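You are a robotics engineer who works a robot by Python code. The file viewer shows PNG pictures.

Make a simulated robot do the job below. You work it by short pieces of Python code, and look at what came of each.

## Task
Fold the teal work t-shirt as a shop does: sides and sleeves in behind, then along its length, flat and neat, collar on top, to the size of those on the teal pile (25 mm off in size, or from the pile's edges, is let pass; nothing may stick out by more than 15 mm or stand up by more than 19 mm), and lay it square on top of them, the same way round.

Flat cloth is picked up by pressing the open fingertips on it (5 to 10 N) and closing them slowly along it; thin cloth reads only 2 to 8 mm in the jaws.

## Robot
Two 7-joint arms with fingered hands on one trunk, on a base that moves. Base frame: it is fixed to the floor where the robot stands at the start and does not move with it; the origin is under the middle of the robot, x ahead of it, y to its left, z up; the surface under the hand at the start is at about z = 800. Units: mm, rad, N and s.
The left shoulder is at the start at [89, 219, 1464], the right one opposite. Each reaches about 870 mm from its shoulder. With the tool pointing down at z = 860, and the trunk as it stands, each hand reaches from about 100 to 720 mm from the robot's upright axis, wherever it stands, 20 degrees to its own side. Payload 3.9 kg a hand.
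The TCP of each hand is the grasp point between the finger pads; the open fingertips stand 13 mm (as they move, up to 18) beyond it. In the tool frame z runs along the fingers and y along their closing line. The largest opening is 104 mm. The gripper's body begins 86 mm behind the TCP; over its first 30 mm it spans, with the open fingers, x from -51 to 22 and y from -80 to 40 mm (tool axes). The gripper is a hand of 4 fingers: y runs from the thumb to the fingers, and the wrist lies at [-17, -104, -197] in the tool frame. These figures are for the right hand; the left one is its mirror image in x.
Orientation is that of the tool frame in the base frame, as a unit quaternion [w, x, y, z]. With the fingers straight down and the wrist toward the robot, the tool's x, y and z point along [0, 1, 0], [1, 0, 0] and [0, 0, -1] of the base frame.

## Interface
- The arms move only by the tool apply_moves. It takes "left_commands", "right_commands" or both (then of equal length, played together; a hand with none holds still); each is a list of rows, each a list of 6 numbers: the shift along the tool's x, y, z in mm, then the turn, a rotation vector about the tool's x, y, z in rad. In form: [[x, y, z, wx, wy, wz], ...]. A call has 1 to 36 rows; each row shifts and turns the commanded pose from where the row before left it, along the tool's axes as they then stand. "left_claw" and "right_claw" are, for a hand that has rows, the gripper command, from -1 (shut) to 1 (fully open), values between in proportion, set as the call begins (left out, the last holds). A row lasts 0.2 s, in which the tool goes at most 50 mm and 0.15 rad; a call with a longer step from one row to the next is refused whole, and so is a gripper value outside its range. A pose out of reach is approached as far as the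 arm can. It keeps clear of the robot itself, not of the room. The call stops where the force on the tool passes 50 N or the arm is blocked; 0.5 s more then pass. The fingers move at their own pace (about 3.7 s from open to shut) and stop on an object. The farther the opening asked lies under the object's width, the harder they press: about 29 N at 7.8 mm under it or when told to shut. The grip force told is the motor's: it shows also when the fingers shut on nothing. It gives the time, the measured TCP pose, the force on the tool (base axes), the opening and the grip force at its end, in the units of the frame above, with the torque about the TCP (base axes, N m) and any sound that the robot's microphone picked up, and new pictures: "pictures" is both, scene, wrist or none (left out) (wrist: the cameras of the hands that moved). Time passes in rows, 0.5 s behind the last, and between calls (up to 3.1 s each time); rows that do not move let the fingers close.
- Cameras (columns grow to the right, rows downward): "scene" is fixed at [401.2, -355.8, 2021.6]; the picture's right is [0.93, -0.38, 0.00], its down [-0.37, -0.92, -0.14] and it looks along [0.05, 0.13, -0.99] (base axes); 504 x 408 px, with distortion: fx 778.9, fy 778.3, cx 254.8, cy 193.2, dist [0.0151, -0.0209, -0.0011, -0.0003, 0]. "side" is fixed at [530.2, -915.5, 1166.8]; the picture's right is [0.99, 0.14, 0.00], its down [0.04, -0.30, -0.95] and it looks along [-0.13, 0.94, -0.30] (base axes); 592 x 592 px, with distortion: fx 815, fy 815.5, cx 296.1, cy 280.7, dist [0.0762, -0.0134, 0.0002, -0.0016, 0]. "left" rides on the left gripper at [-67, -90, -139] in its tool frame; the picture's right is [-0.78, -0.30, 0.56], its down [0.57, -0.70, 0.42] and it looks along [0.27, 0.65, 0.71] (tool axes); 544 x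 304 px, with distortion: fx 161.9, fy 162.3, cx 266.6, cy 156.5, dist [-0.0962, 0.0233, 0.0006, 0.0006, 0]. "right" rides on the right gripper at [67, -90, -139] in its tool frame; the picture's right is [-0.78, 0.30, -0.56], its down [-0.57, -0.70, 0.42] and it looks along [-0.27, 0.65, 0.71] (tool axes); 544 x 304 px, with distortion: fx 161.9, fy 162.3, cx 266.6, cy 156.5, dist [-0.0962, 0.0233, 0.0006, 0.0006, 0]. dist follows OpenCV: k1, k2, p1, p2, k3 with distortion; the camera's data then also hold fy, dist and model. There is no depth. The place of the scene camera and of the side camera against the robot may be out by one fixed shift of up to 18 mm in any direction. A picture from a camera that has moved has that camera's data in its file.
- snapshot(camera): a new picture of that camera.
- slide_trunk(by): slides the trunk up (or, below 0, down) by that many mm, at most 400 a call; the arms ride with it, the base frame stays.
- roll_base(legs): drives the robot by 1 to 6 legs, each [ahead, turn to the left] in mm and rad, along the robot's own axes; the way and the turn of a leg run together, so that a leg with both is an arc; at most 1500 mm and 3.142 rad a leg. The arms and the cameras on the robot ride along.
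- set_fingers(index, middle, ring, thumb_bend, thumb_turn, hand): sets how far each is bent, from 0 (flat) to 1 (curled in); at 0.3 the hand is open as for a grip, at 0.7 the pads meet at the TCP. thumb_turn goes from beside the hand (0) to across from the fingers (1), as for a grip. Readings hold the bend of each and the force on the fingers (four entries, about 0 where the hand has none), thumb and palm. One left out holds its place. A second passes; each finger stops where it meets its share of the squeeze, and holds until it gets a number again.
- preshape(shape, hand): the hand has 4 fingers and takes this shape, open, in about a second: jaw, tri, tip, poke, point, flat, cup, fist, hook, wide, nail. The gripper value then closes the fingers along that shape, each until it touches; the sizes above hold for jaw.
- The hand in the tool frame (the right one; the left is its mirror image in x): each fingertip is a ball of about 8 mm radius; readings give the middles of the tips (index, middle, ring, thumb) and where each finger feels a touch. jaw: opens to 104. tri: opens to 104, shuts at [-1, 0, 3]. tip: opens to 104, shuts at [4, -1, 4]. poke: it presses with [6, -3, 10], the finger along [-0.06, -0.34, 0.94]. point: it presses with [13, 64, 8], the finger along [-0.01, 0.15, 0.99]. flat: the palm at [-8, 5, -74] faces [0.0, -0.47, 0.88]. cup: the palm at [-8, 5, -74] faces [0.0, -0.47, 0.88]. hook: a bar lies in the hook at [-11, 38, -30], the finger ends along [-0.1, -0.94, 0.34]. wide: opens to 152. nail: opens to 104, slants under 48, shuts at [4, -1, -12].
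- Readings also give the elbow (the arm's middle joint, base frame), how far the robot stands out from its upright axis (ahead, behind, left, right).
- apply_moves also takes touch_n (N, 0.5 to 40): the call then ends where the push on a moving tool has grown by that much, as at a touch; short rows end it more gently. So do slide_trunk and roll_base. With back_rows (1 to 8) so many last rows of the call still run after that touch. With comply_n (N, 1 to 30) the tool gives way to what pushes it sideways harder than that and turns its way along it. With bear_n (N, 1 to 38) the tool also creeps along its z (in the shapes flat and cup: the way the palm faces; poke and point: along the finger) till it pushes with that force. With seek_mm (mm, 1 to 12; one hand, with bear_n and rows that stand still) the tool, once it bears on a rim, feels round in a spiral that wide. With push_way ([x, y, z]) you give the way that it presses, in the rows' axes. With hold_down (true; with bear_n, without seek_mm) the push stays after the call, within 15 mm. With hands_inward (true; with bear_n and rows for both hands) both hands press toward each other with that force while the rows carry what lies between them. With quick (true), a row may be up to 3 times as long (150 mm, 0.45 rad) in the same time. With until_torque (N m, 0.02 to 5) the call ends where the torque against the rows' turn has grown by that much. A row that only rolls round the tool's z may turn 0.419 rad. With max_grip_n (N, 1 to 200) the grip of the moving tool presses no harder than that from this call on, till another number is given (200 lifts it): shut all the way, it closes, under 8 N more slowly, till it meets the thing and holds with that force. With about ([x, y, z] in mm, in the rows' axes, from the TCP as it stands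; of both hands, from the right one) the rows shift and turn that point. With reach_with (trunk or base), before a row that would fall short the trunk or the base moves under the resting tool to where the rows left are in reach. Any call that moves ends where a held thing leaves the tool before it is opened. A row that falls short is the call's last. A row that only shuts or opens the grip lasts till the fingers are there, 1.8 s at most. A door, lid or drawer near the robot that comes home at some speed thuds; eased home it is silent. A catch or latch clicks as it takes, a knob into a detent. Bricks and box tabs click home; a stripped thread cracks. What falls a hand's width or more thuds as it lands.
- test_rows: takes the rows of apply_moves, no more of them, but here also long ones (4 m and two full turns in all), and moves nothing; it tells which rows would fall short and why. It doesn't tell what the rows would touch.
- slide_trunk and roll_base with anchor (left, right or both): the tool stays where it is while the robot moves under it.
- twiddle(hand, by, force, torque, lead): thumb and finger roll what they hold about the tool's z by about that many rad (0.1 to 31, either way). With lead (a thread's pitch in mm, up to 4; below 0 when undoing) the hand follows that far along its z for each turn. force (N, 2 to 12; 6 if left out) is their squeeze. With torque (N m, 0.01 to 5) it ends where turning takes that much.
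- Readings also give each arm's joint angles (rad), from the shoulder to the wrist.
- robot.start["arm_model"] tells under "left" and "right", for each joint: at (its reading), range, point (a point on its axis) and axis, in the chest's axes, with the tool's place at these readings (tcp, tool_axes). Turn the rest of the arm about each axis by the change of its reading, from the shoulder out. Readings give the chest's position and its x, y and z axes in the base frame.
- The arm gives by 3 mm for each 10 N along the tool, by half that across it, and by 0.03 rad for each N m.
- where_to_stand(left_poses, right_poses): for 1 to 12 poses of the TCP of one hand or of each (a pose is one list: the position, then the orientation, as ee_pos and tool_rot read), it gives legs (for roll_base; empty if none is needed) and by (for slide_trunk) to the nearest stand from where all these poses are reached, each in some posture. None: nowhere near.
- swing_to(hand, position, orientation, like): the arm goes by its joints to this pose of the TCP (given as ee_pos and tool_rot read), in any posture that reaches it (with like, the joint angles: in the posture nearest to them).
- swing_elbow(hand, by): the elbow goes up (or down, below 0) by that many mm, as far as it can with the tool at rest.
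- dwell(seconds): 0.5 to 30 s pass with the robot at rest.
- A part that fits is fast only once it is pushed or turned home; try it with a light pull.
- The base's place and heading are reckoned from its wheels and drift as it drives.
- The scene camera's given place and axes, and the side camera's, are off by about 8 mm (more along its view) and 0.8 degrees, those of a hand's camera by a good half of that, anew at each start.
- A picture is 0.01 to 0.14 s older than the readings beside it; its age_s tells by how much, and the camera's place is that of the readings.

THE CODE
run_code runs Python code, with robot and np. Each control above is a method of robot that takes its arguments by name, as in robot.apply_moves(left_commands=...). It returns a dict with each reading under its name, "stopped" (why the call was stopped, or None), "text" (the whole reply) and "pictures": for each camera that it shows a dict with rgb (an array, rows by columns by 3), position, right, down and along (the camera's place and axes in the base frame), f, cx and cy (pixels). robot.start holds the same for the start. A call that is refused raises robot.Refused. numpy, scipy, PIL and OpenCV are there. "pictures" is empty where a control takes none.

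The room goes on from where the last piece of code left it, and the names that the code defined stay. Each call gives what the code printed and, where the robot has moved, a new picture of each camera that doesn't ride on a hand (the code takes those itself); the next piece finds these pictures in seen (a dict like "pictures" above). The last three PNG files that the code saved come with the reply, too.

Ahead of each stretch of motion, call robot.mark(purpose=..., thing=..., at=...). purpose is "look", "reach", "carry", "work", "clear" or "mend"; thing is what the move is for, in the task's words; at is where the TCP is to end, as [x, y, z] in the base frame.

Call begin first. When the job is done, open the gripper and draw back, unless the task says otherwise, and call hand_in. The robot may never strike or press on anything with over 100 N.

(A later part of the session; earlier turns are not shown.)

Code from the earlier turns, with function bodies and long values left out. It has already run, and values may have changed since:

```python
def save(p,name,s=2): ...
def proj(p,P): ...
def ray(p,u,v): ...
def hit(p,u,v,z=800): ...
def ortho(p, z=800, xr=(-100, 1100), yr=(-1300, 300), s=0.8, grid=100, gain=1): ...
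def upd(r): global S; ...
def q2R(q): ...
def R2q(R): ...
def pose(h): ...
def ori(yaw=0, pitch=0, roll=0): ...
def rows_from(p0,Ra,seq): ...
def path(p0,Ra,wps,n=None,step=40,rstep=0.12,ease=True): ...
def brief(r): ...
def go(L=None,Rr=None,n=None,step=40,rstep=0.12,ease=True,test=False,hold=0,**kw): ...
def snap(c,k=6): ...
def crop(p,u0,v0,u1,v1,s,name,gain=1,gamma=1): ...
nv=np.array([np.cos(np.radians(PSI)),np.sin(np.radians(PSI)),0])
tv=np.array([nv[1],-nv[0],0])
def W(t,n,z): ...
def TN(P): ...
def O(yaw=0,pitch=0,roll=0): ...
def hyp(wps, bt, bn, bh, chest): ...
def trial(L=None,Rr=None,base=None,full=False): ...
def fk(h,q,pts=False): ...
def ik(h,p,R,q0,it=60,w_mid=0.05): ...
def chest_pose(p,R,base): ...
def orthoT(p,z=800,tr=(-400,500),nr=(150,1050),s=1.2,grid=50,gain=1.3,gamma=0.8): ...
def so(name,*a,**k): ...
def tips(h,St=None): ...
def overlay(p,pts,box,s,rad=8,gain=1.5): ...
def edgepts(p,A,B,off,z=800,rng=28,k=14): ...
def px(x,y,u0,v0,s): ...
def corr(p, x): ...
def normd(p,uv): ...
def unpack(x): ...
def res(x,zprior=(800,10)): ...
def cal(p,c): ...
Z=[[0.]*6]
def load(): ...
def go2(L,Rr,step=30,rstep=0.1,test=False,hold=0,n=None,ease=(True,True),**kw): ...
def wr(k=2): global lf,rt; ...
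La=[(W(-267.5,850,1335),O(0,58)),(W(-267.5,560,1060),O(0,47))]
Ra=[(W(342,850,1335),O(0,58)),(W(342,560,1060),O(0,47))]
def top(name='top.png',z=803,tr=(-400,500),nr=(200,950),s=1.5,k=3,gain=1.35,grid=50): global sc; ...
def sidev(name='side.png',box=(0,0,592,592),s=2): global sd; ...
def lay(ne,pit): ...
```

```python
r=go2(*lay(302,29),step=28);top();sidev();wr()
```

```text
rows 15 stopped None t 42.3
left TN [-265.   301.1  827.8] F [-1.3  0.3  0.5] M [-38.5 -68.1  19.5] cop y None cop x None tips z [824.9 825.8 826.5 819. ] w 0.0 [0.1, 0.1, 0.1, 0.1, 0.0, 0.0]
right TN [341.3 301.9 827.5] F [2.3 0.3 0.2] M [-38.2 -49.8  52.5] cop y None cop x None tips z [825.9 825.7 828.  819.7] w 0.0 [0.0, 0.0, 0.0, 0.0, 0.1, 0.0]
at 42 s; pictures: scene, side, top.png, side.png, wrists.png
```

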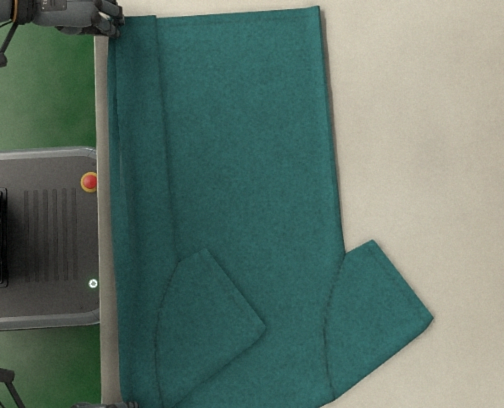

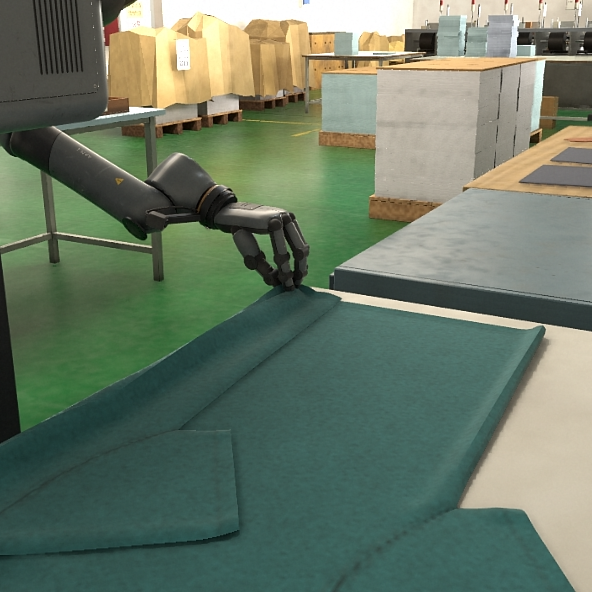

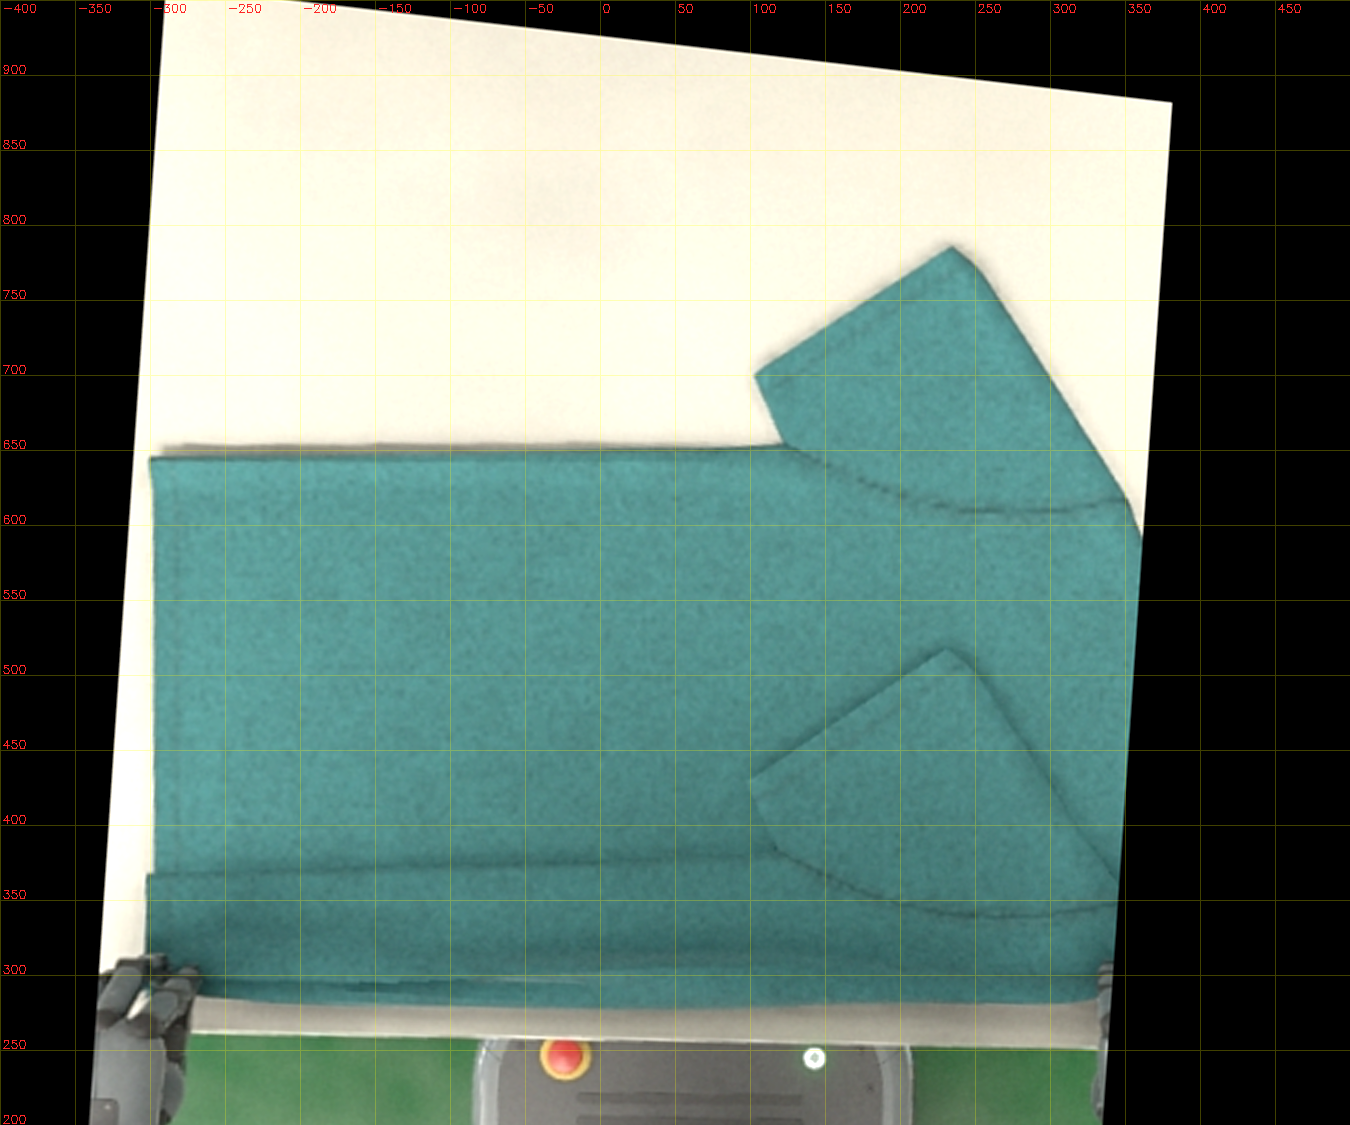

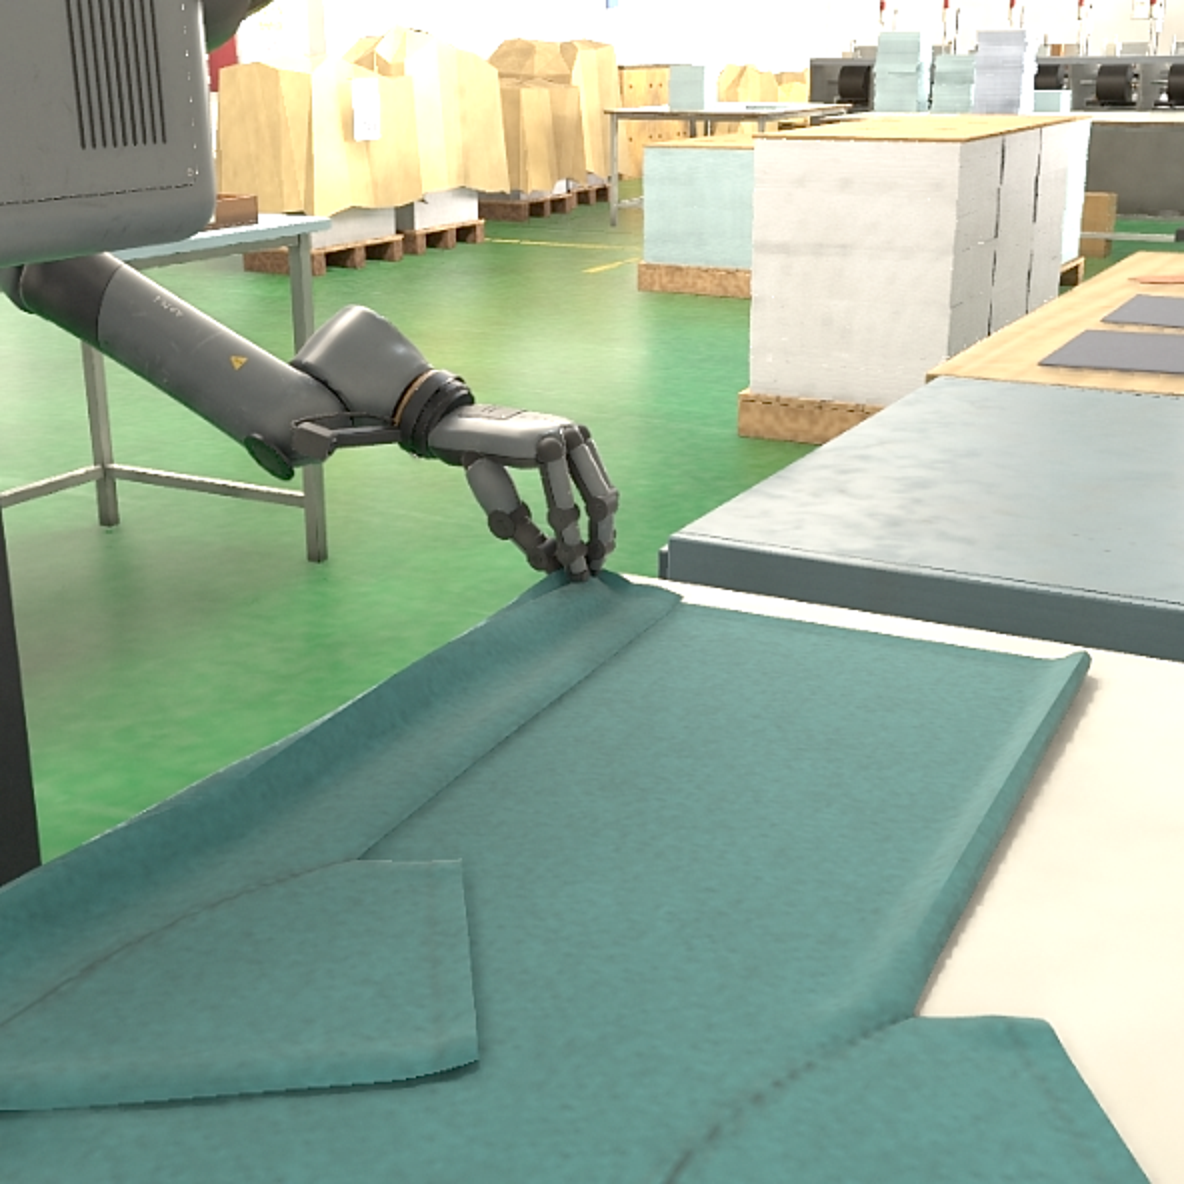

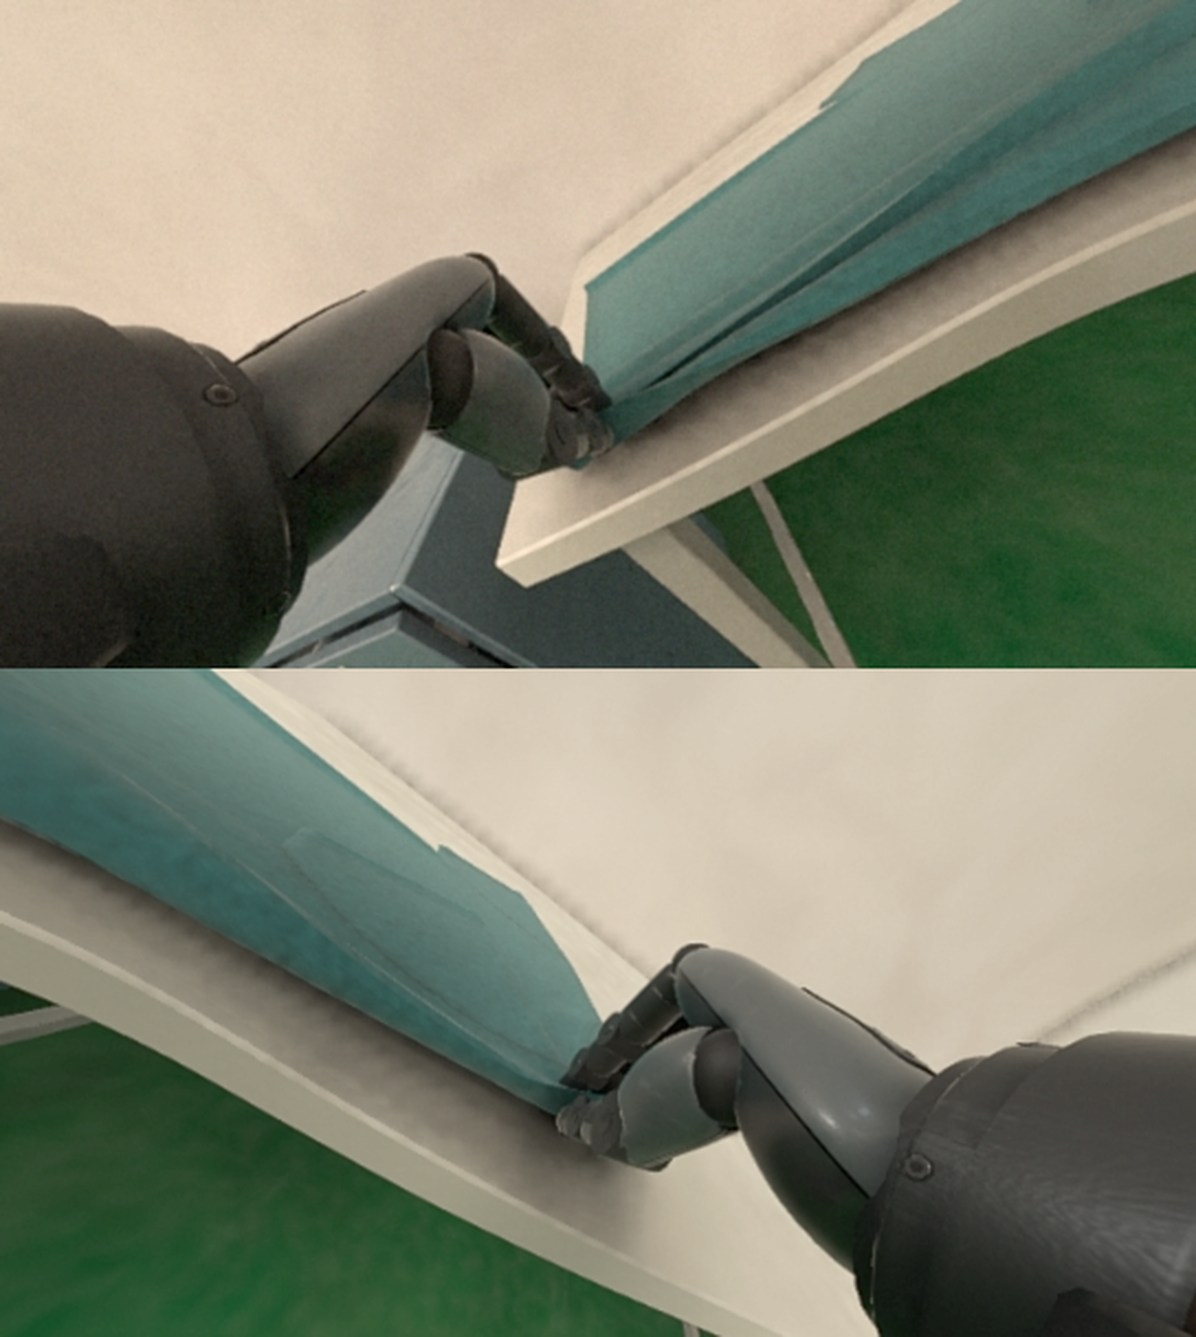

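```python
robot.mark(purpose='clear',thing='teal work t-shirt, first fold',at=[float(x) for x in W(350,320,900)])
def rel(h,pts):
    return rows_from(*pose(h),pts)
L=[(W(-266,296,833),O(0,28)),(W(-272,292,850),O(0,25)),(W(-285,305,872),O(0,20)),(W(-295,340,895),O(0,15))]
Rr=[(W(342,296,833),O(0,28)),(W(346,292,850),O(0,25)),(W(352,305,872),O(0,20)),(W(358,340,895),O(0,15))]
a=dict(left_commands=Z*4+rel('left',L),right_commands=Z*4+rel('right',Rr))
t=robot.test_rows(**a)['text'];print(t)
if 'every row' in t:
    r=upd(robot.apply_moves(**a,left_claw=-0.45,right_claw=-0.45));brief(r);top();sidev();wr()
```

```text
left hand would fall short: row 5, 6 (row 5: joint 1 at its end (1 is at the shoulder); short by 5.0 mm and 0.017 rad; another posture of the arm reaches the last pose; with reach_with the robot looks for a place from which the rows are in reach)
left fingertips at the last pose, as now bent (base frame): [[420.0, 157.0, 891.0], [428.0, 173.0, 890.0], [429.0, 192.0, 893.0], [408.0, 169.0, 888.0]]
right fingertips at the last pose, as now bent (base frame): [[208.0, -446.0, 892.0], [204.0, -464.0, 892.0], [193.0, -479.0, 894.0], [191.0, -449.0, 889.0]]
at 42 s; pictures: scene, side
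```

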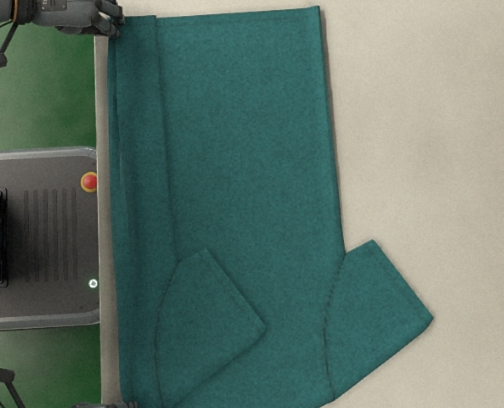

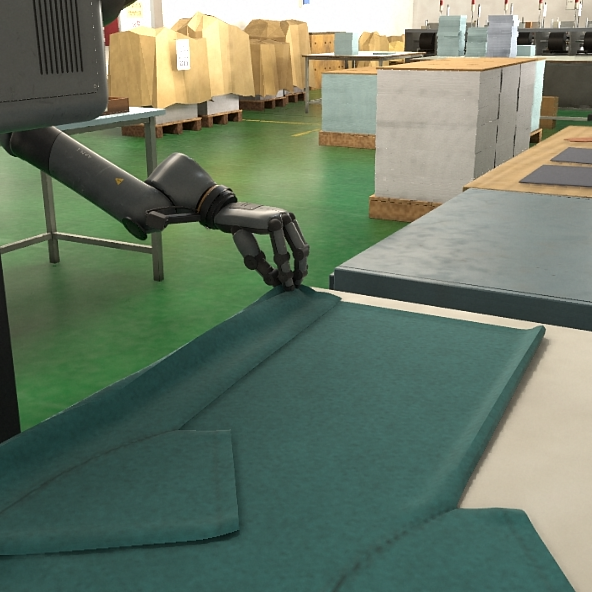

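```python
L=[(W(-267,301,834),O(0,27)),(W(-276,302,850),O(0,24)),(W(-290,318,872),O(0,21)),(W(-298,350,895),O(0,17))]
Rr=[(W(342,301,834),O(0,27)),(W(350,302,850),O(0,24)),(W(360,318,872),O(0,21)),(W(365,350,895),O(0,17))]
a=dict(left_commands=Z*4+rel('left',L),right_commands=Z*4+rel('right',Rr))
t=robot.test_rows(**a)['text'];print(t)
if 'every row' in t:
    r=upd(robot.apply_moves(**a,left_claw=-0.45,right_claw=-0.45));brief(r);top();sidev();wr()
```

```text
every row is in reach
left fingertips at the last pose, as now bent (base frame): [[430.0, 156.0, 891.0], [438.0, 173.0, 891.0], [440.0, 191.0, 893.0], [419.0, 169.0, 888.0]]
right fingertips at the last pose, as now bent (base frame): [[215.0, -456.0, 892.0], [212.0, -474.0, 892.0], [200.0, -489.0, 894.0], [198.0, -459.0, 889.0]]
stopped: None
left pos [430.7 164.4 894.1] F [0.3, 0.3, -0.2] w 28.8 gf 0.1
right pos [ 209.2 -461.9  895. ] F [-0.1, 0.1, 0.0] w 29.5 gf 0.1
base [-0.2, -0.4, -0.352] chest [-0.1, 0.2, 1222.1] t 45.9
at 46 s; pictures: scene, side, top.png, side.png, wrists.png
```

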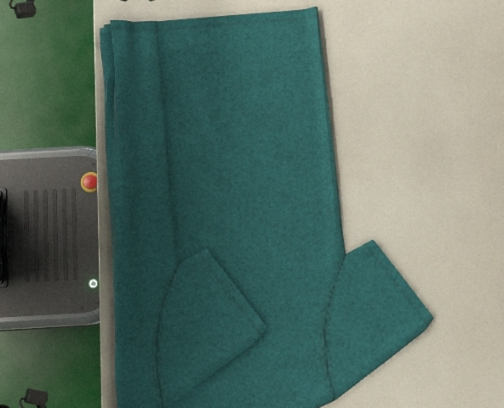

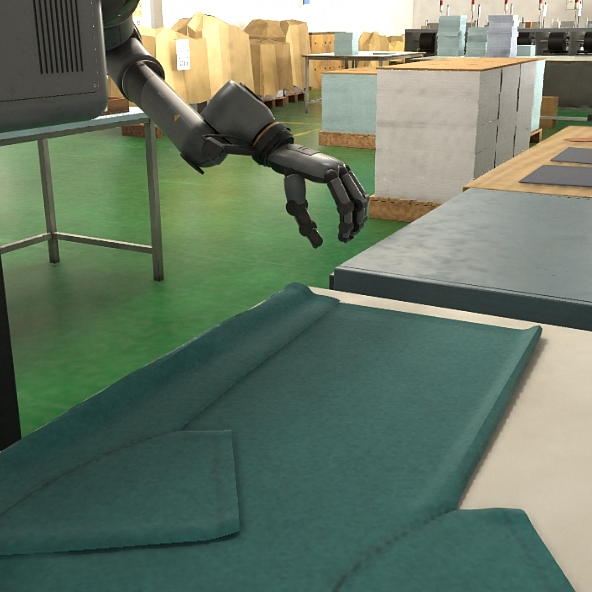

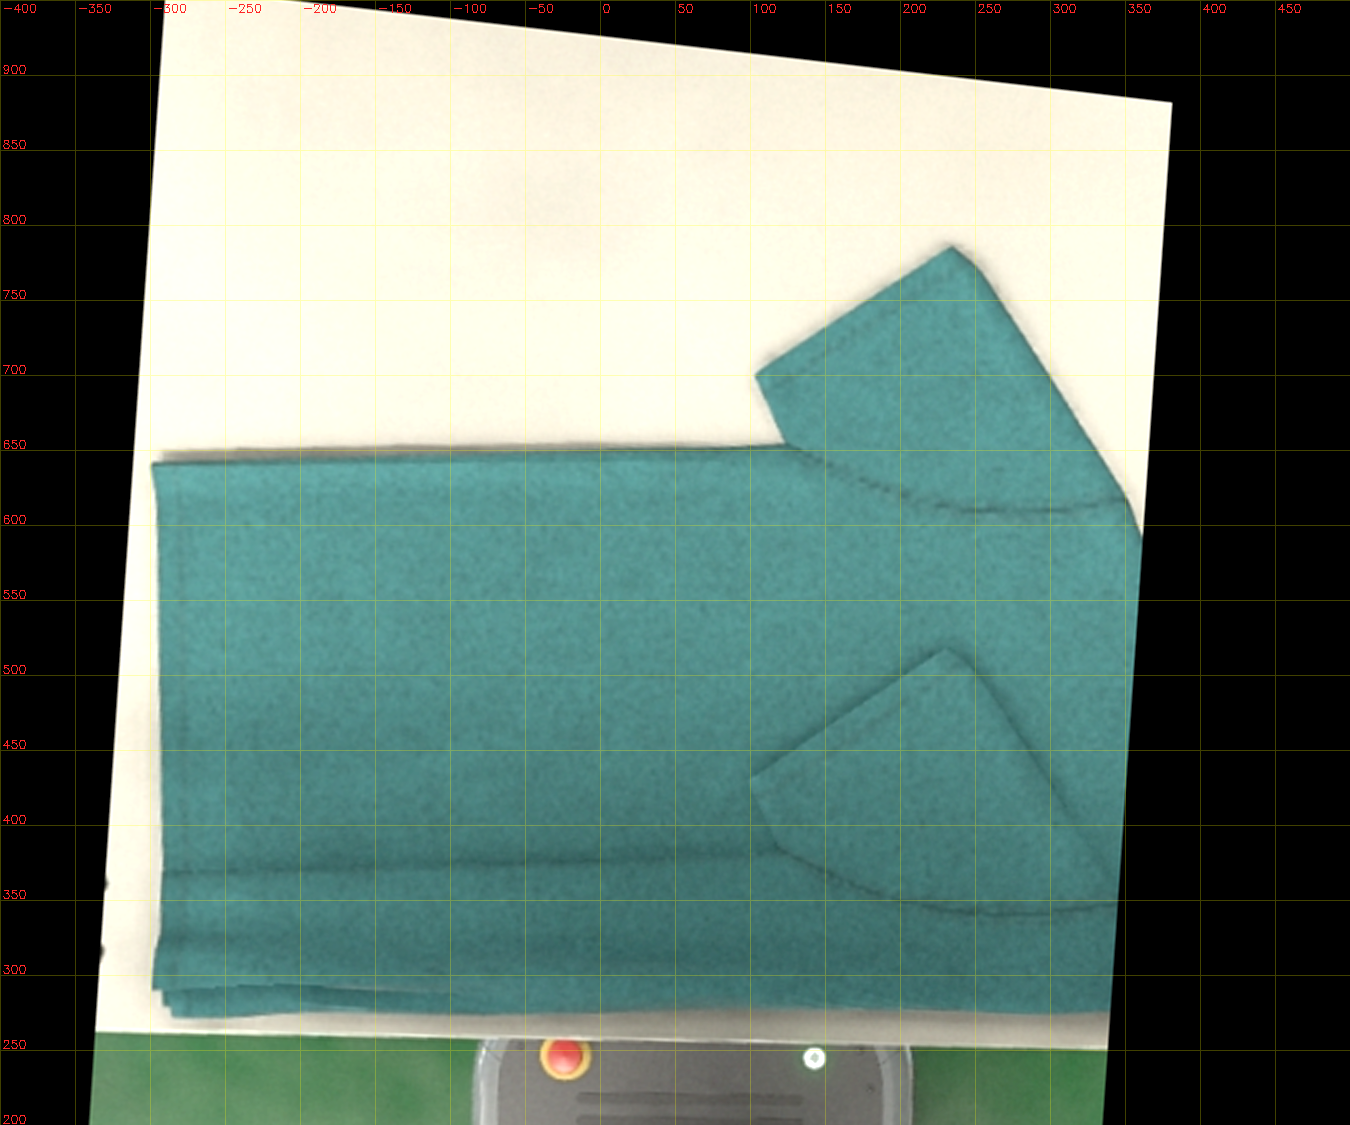

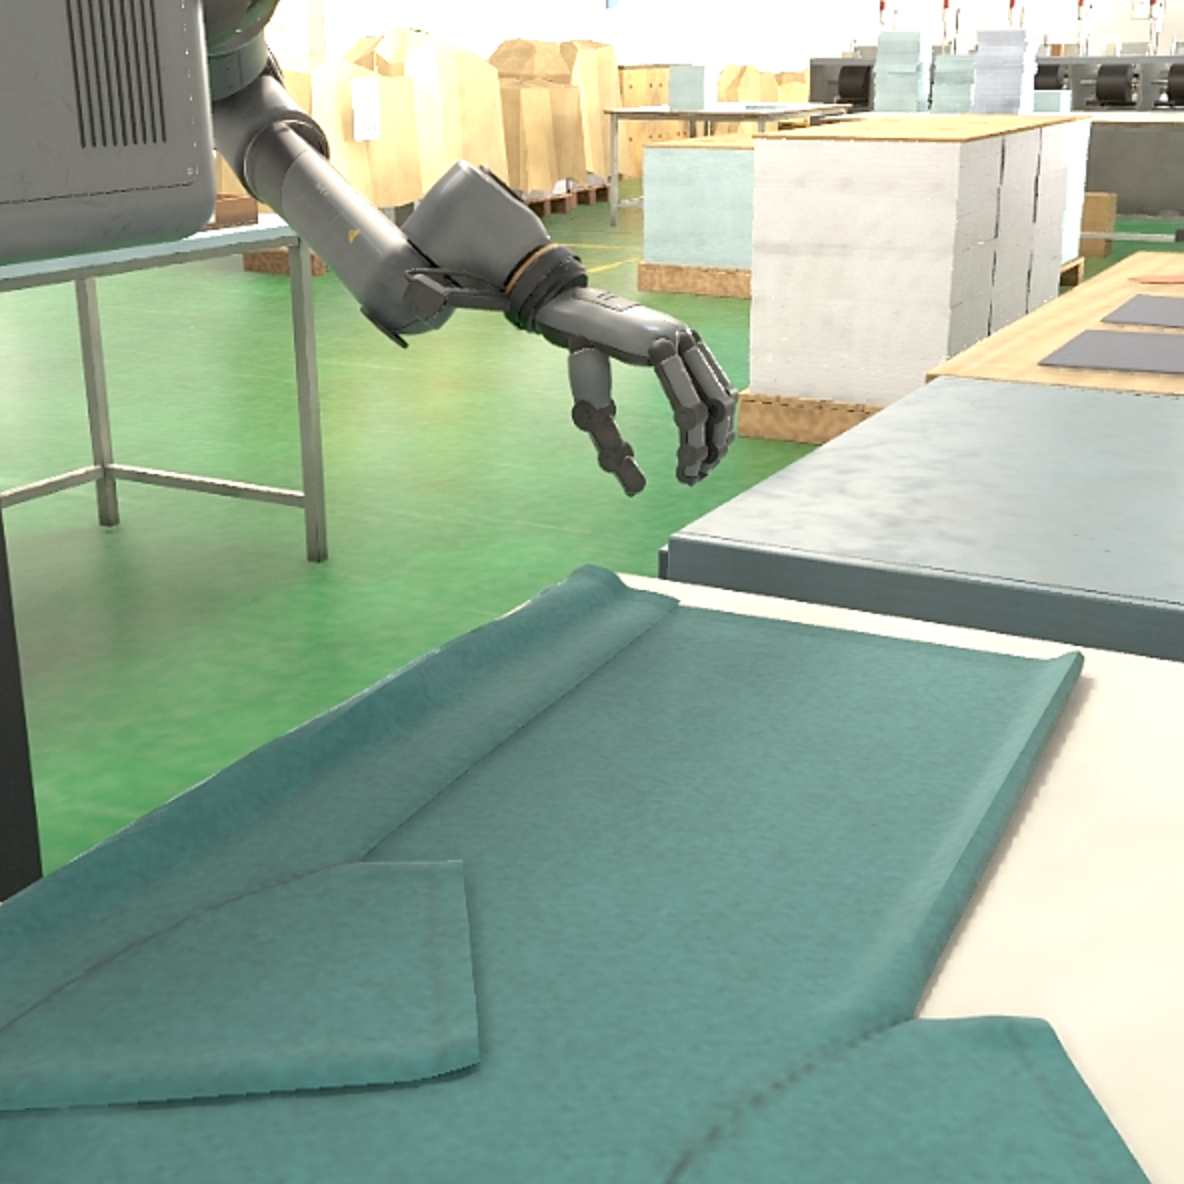

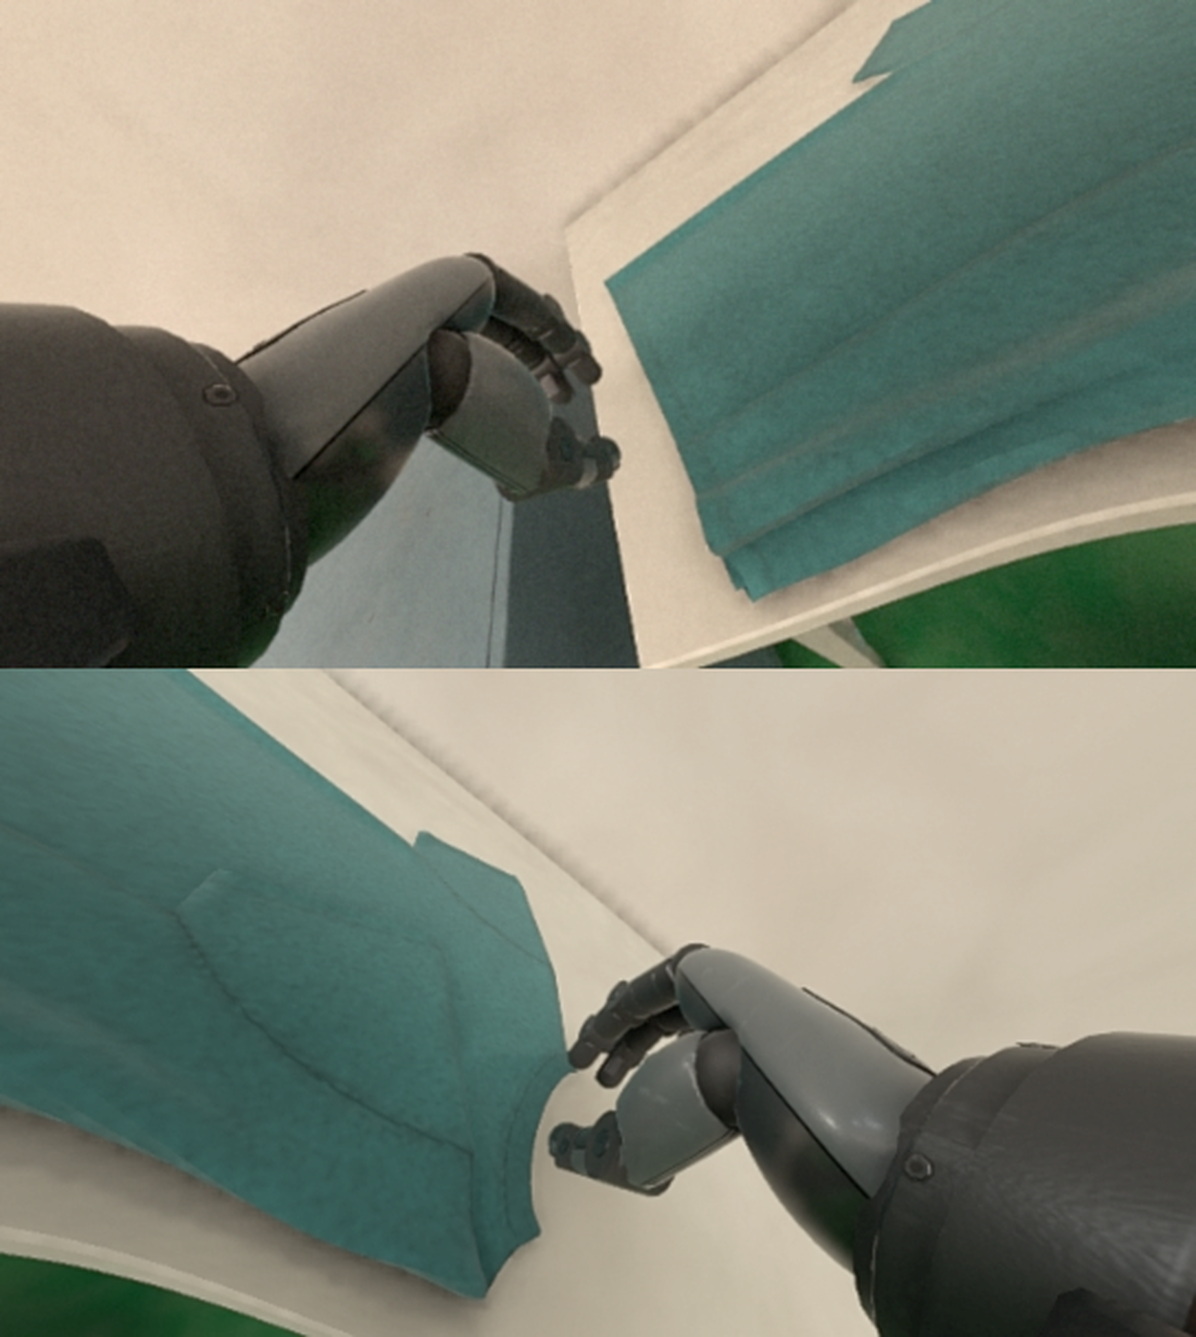

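```python
def at_t(p,u,v,t):
    d=ray(p,u,v);return TN(p['position']+d*(t-p['position']@tv)/(d@tv))
def at_n(p,u,v,n):
    d=ray(p,u,v);return TN(p['position']+d*(n-p['position']@nv)/(d@nv))
for x,y in[(590,566),(627,587),(678,601),(680,607),(1045,660),(1081,653)]: print((x,y),at_t(sd,(x-.5)/2,(y-.5)/2,-296))
for x,y in[(450,647),(300,730),(150,817),(0,903)]: print((x,y),at_n(sd,(x-.5)/2,(y-.5)/2,288),at_n(sd,(x-.5)/2,(y-.5)/2,298))
print(at_t(sd,462/2,861/2,100),at_t(sd,480/2,1065/2,232),at_t(sd,1045/2,1020/2,104))
crop(sd,230,260,400,360,7,'a.png',1.5,0.8)
crop(lf,300,190,440,304,9,'b.png',1.6,0.8)
so('c.png',rt,805,(50,480),(230,800),2,gain=1.3)
```

```text
(590, 566) [-296.   293.4  814.6]
(627, 587) [-296.   322.9  803.1]
(678, 601) [-296.   362.8  798.6]
(680, 607) [-296.   364.3  794.4]
(1045, 660) [-296.   616.1  797.9]
(1081, 653) [-296.   637.4  806.2]
(450, 647) [-117.   288.   813.1] [-101.6  298.   820.1]
(300, 730) [ 35.  288.  817.1] [ 47.5 298.  824. ]
(150, 817) [152.  288.  818.2] [162.2 298.  825. ]
(0, 903) [244.2 288.  819.4] [252.7 298.  826.2]
[100.  431.2 802.6] [232.  521.2 801.3] [104.  705.3 800.4]
at 46 s; pictures: a.png, b.png, c.png
```

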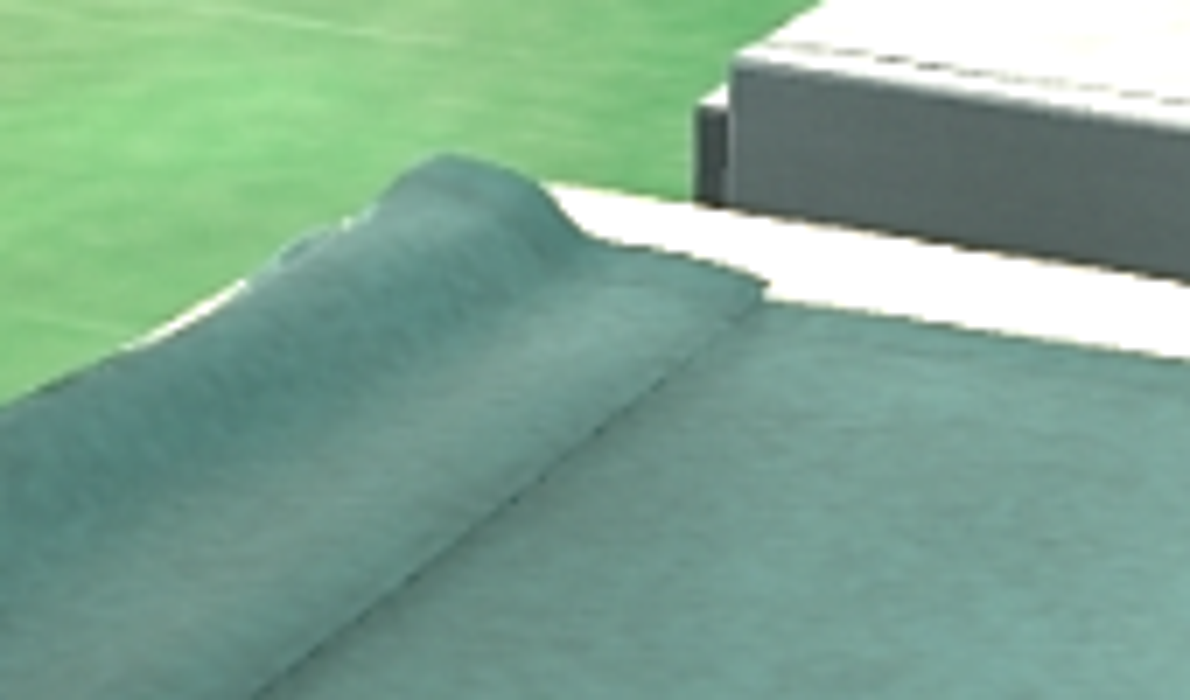

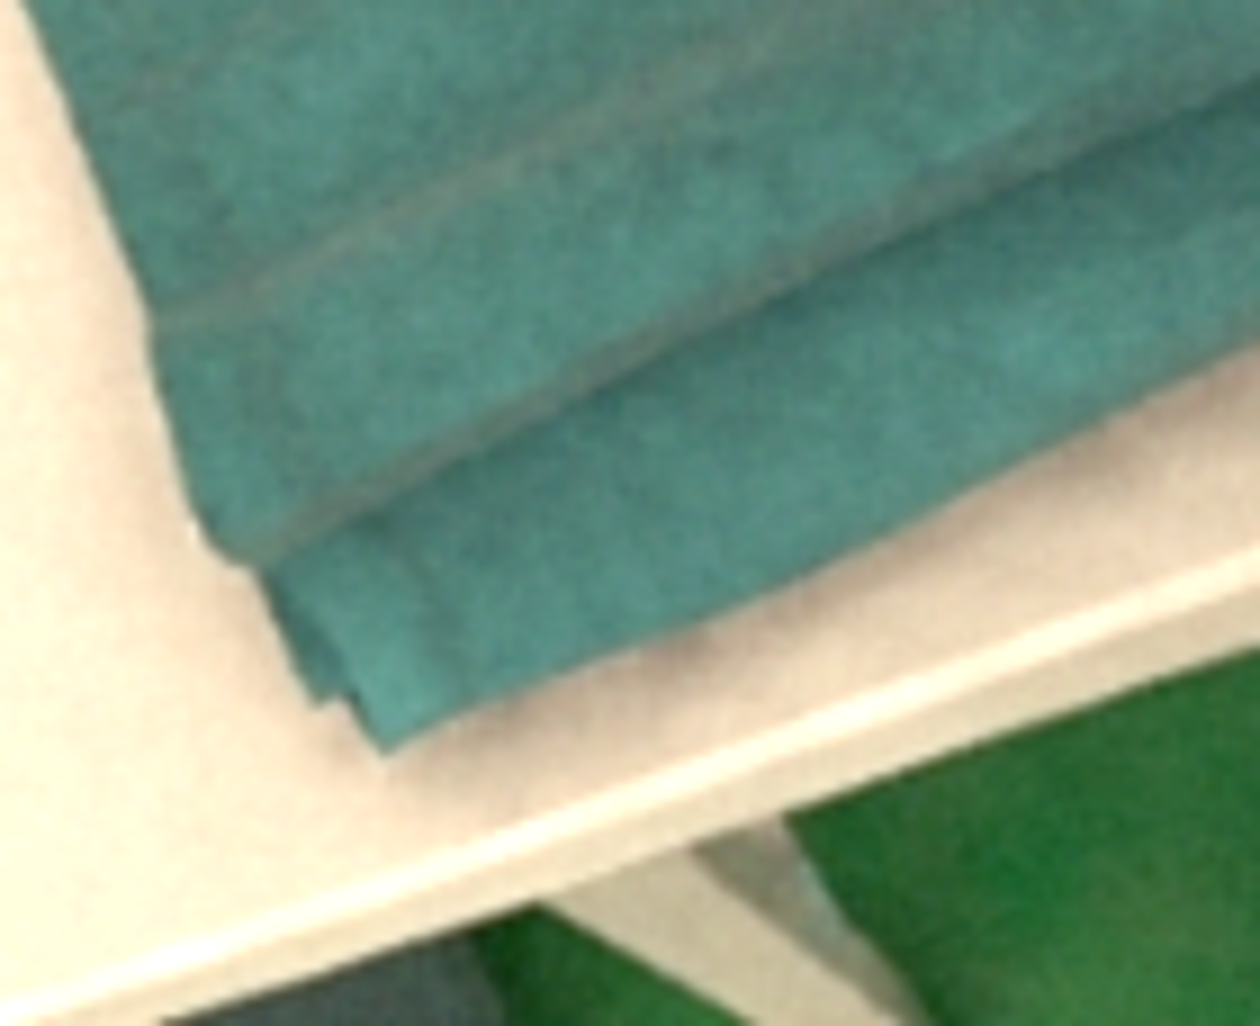

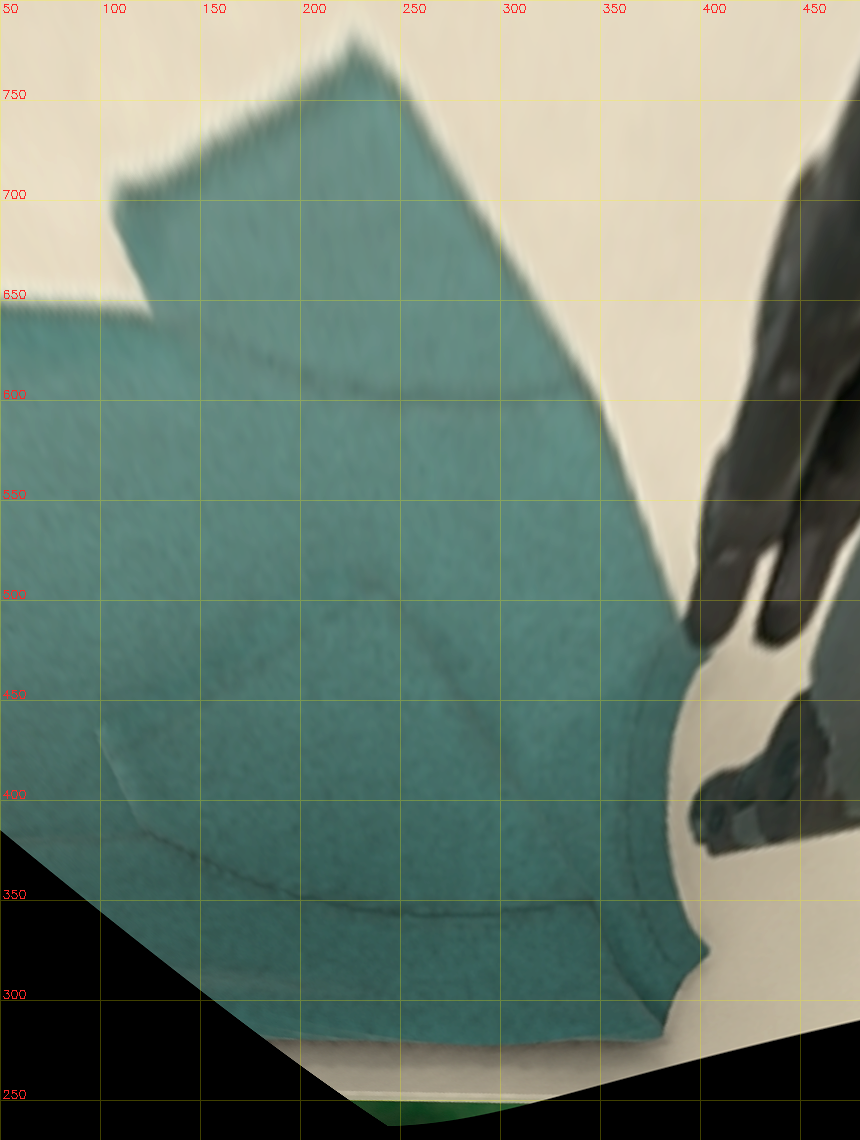

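```python
PL=(-263,630);PR=(229,756)
robot.mark(purpose='reach',thing='teal work t-shirt, far hem corner and far sleeve',at=[float(x) for x in W(*PR,812)])
L=[(W(-275,540,895),O(0,6)),(W(-264,622,855),O(0,0)),(W(*PL,822),O(0,0))]
Rr=[(W(270,620,900),O(0,6)),(W(232,746,855),O(0,-0.5)),(W(*PR,819),O(0,-0.5))]
t=go2(L,Rr,step=38,test=True)['text']
if 'every row' in t:
    r=go2(L,Rr,step=38);wr();top()
```

```text
15 every row is in reach
rows 15 stopped None t 50.0
left TN [-262.3  628.7  822.6] F [ 0.6  0.3 -0.5] M [ 93.3 -65.3  50.3] cop y None cop x None tips z [818.5 819.3 821.7 819.5] w 28.8 [0.0, 0.0, 0.0, 0.0, 0.0, 0.0]
right TN [230.2 755.2 819.6] F [-0.1  0.1 -0. ] M [22.3  2.6 -9.9] cop y None cop x None tips z [815.4 815.1 818.4 816.8] w 29.5 [0.1, 0.1, 0.1, 0.0, 0.1, 0.1]
at 50 s; pictures: scene, side, wrists.png, top.png
```

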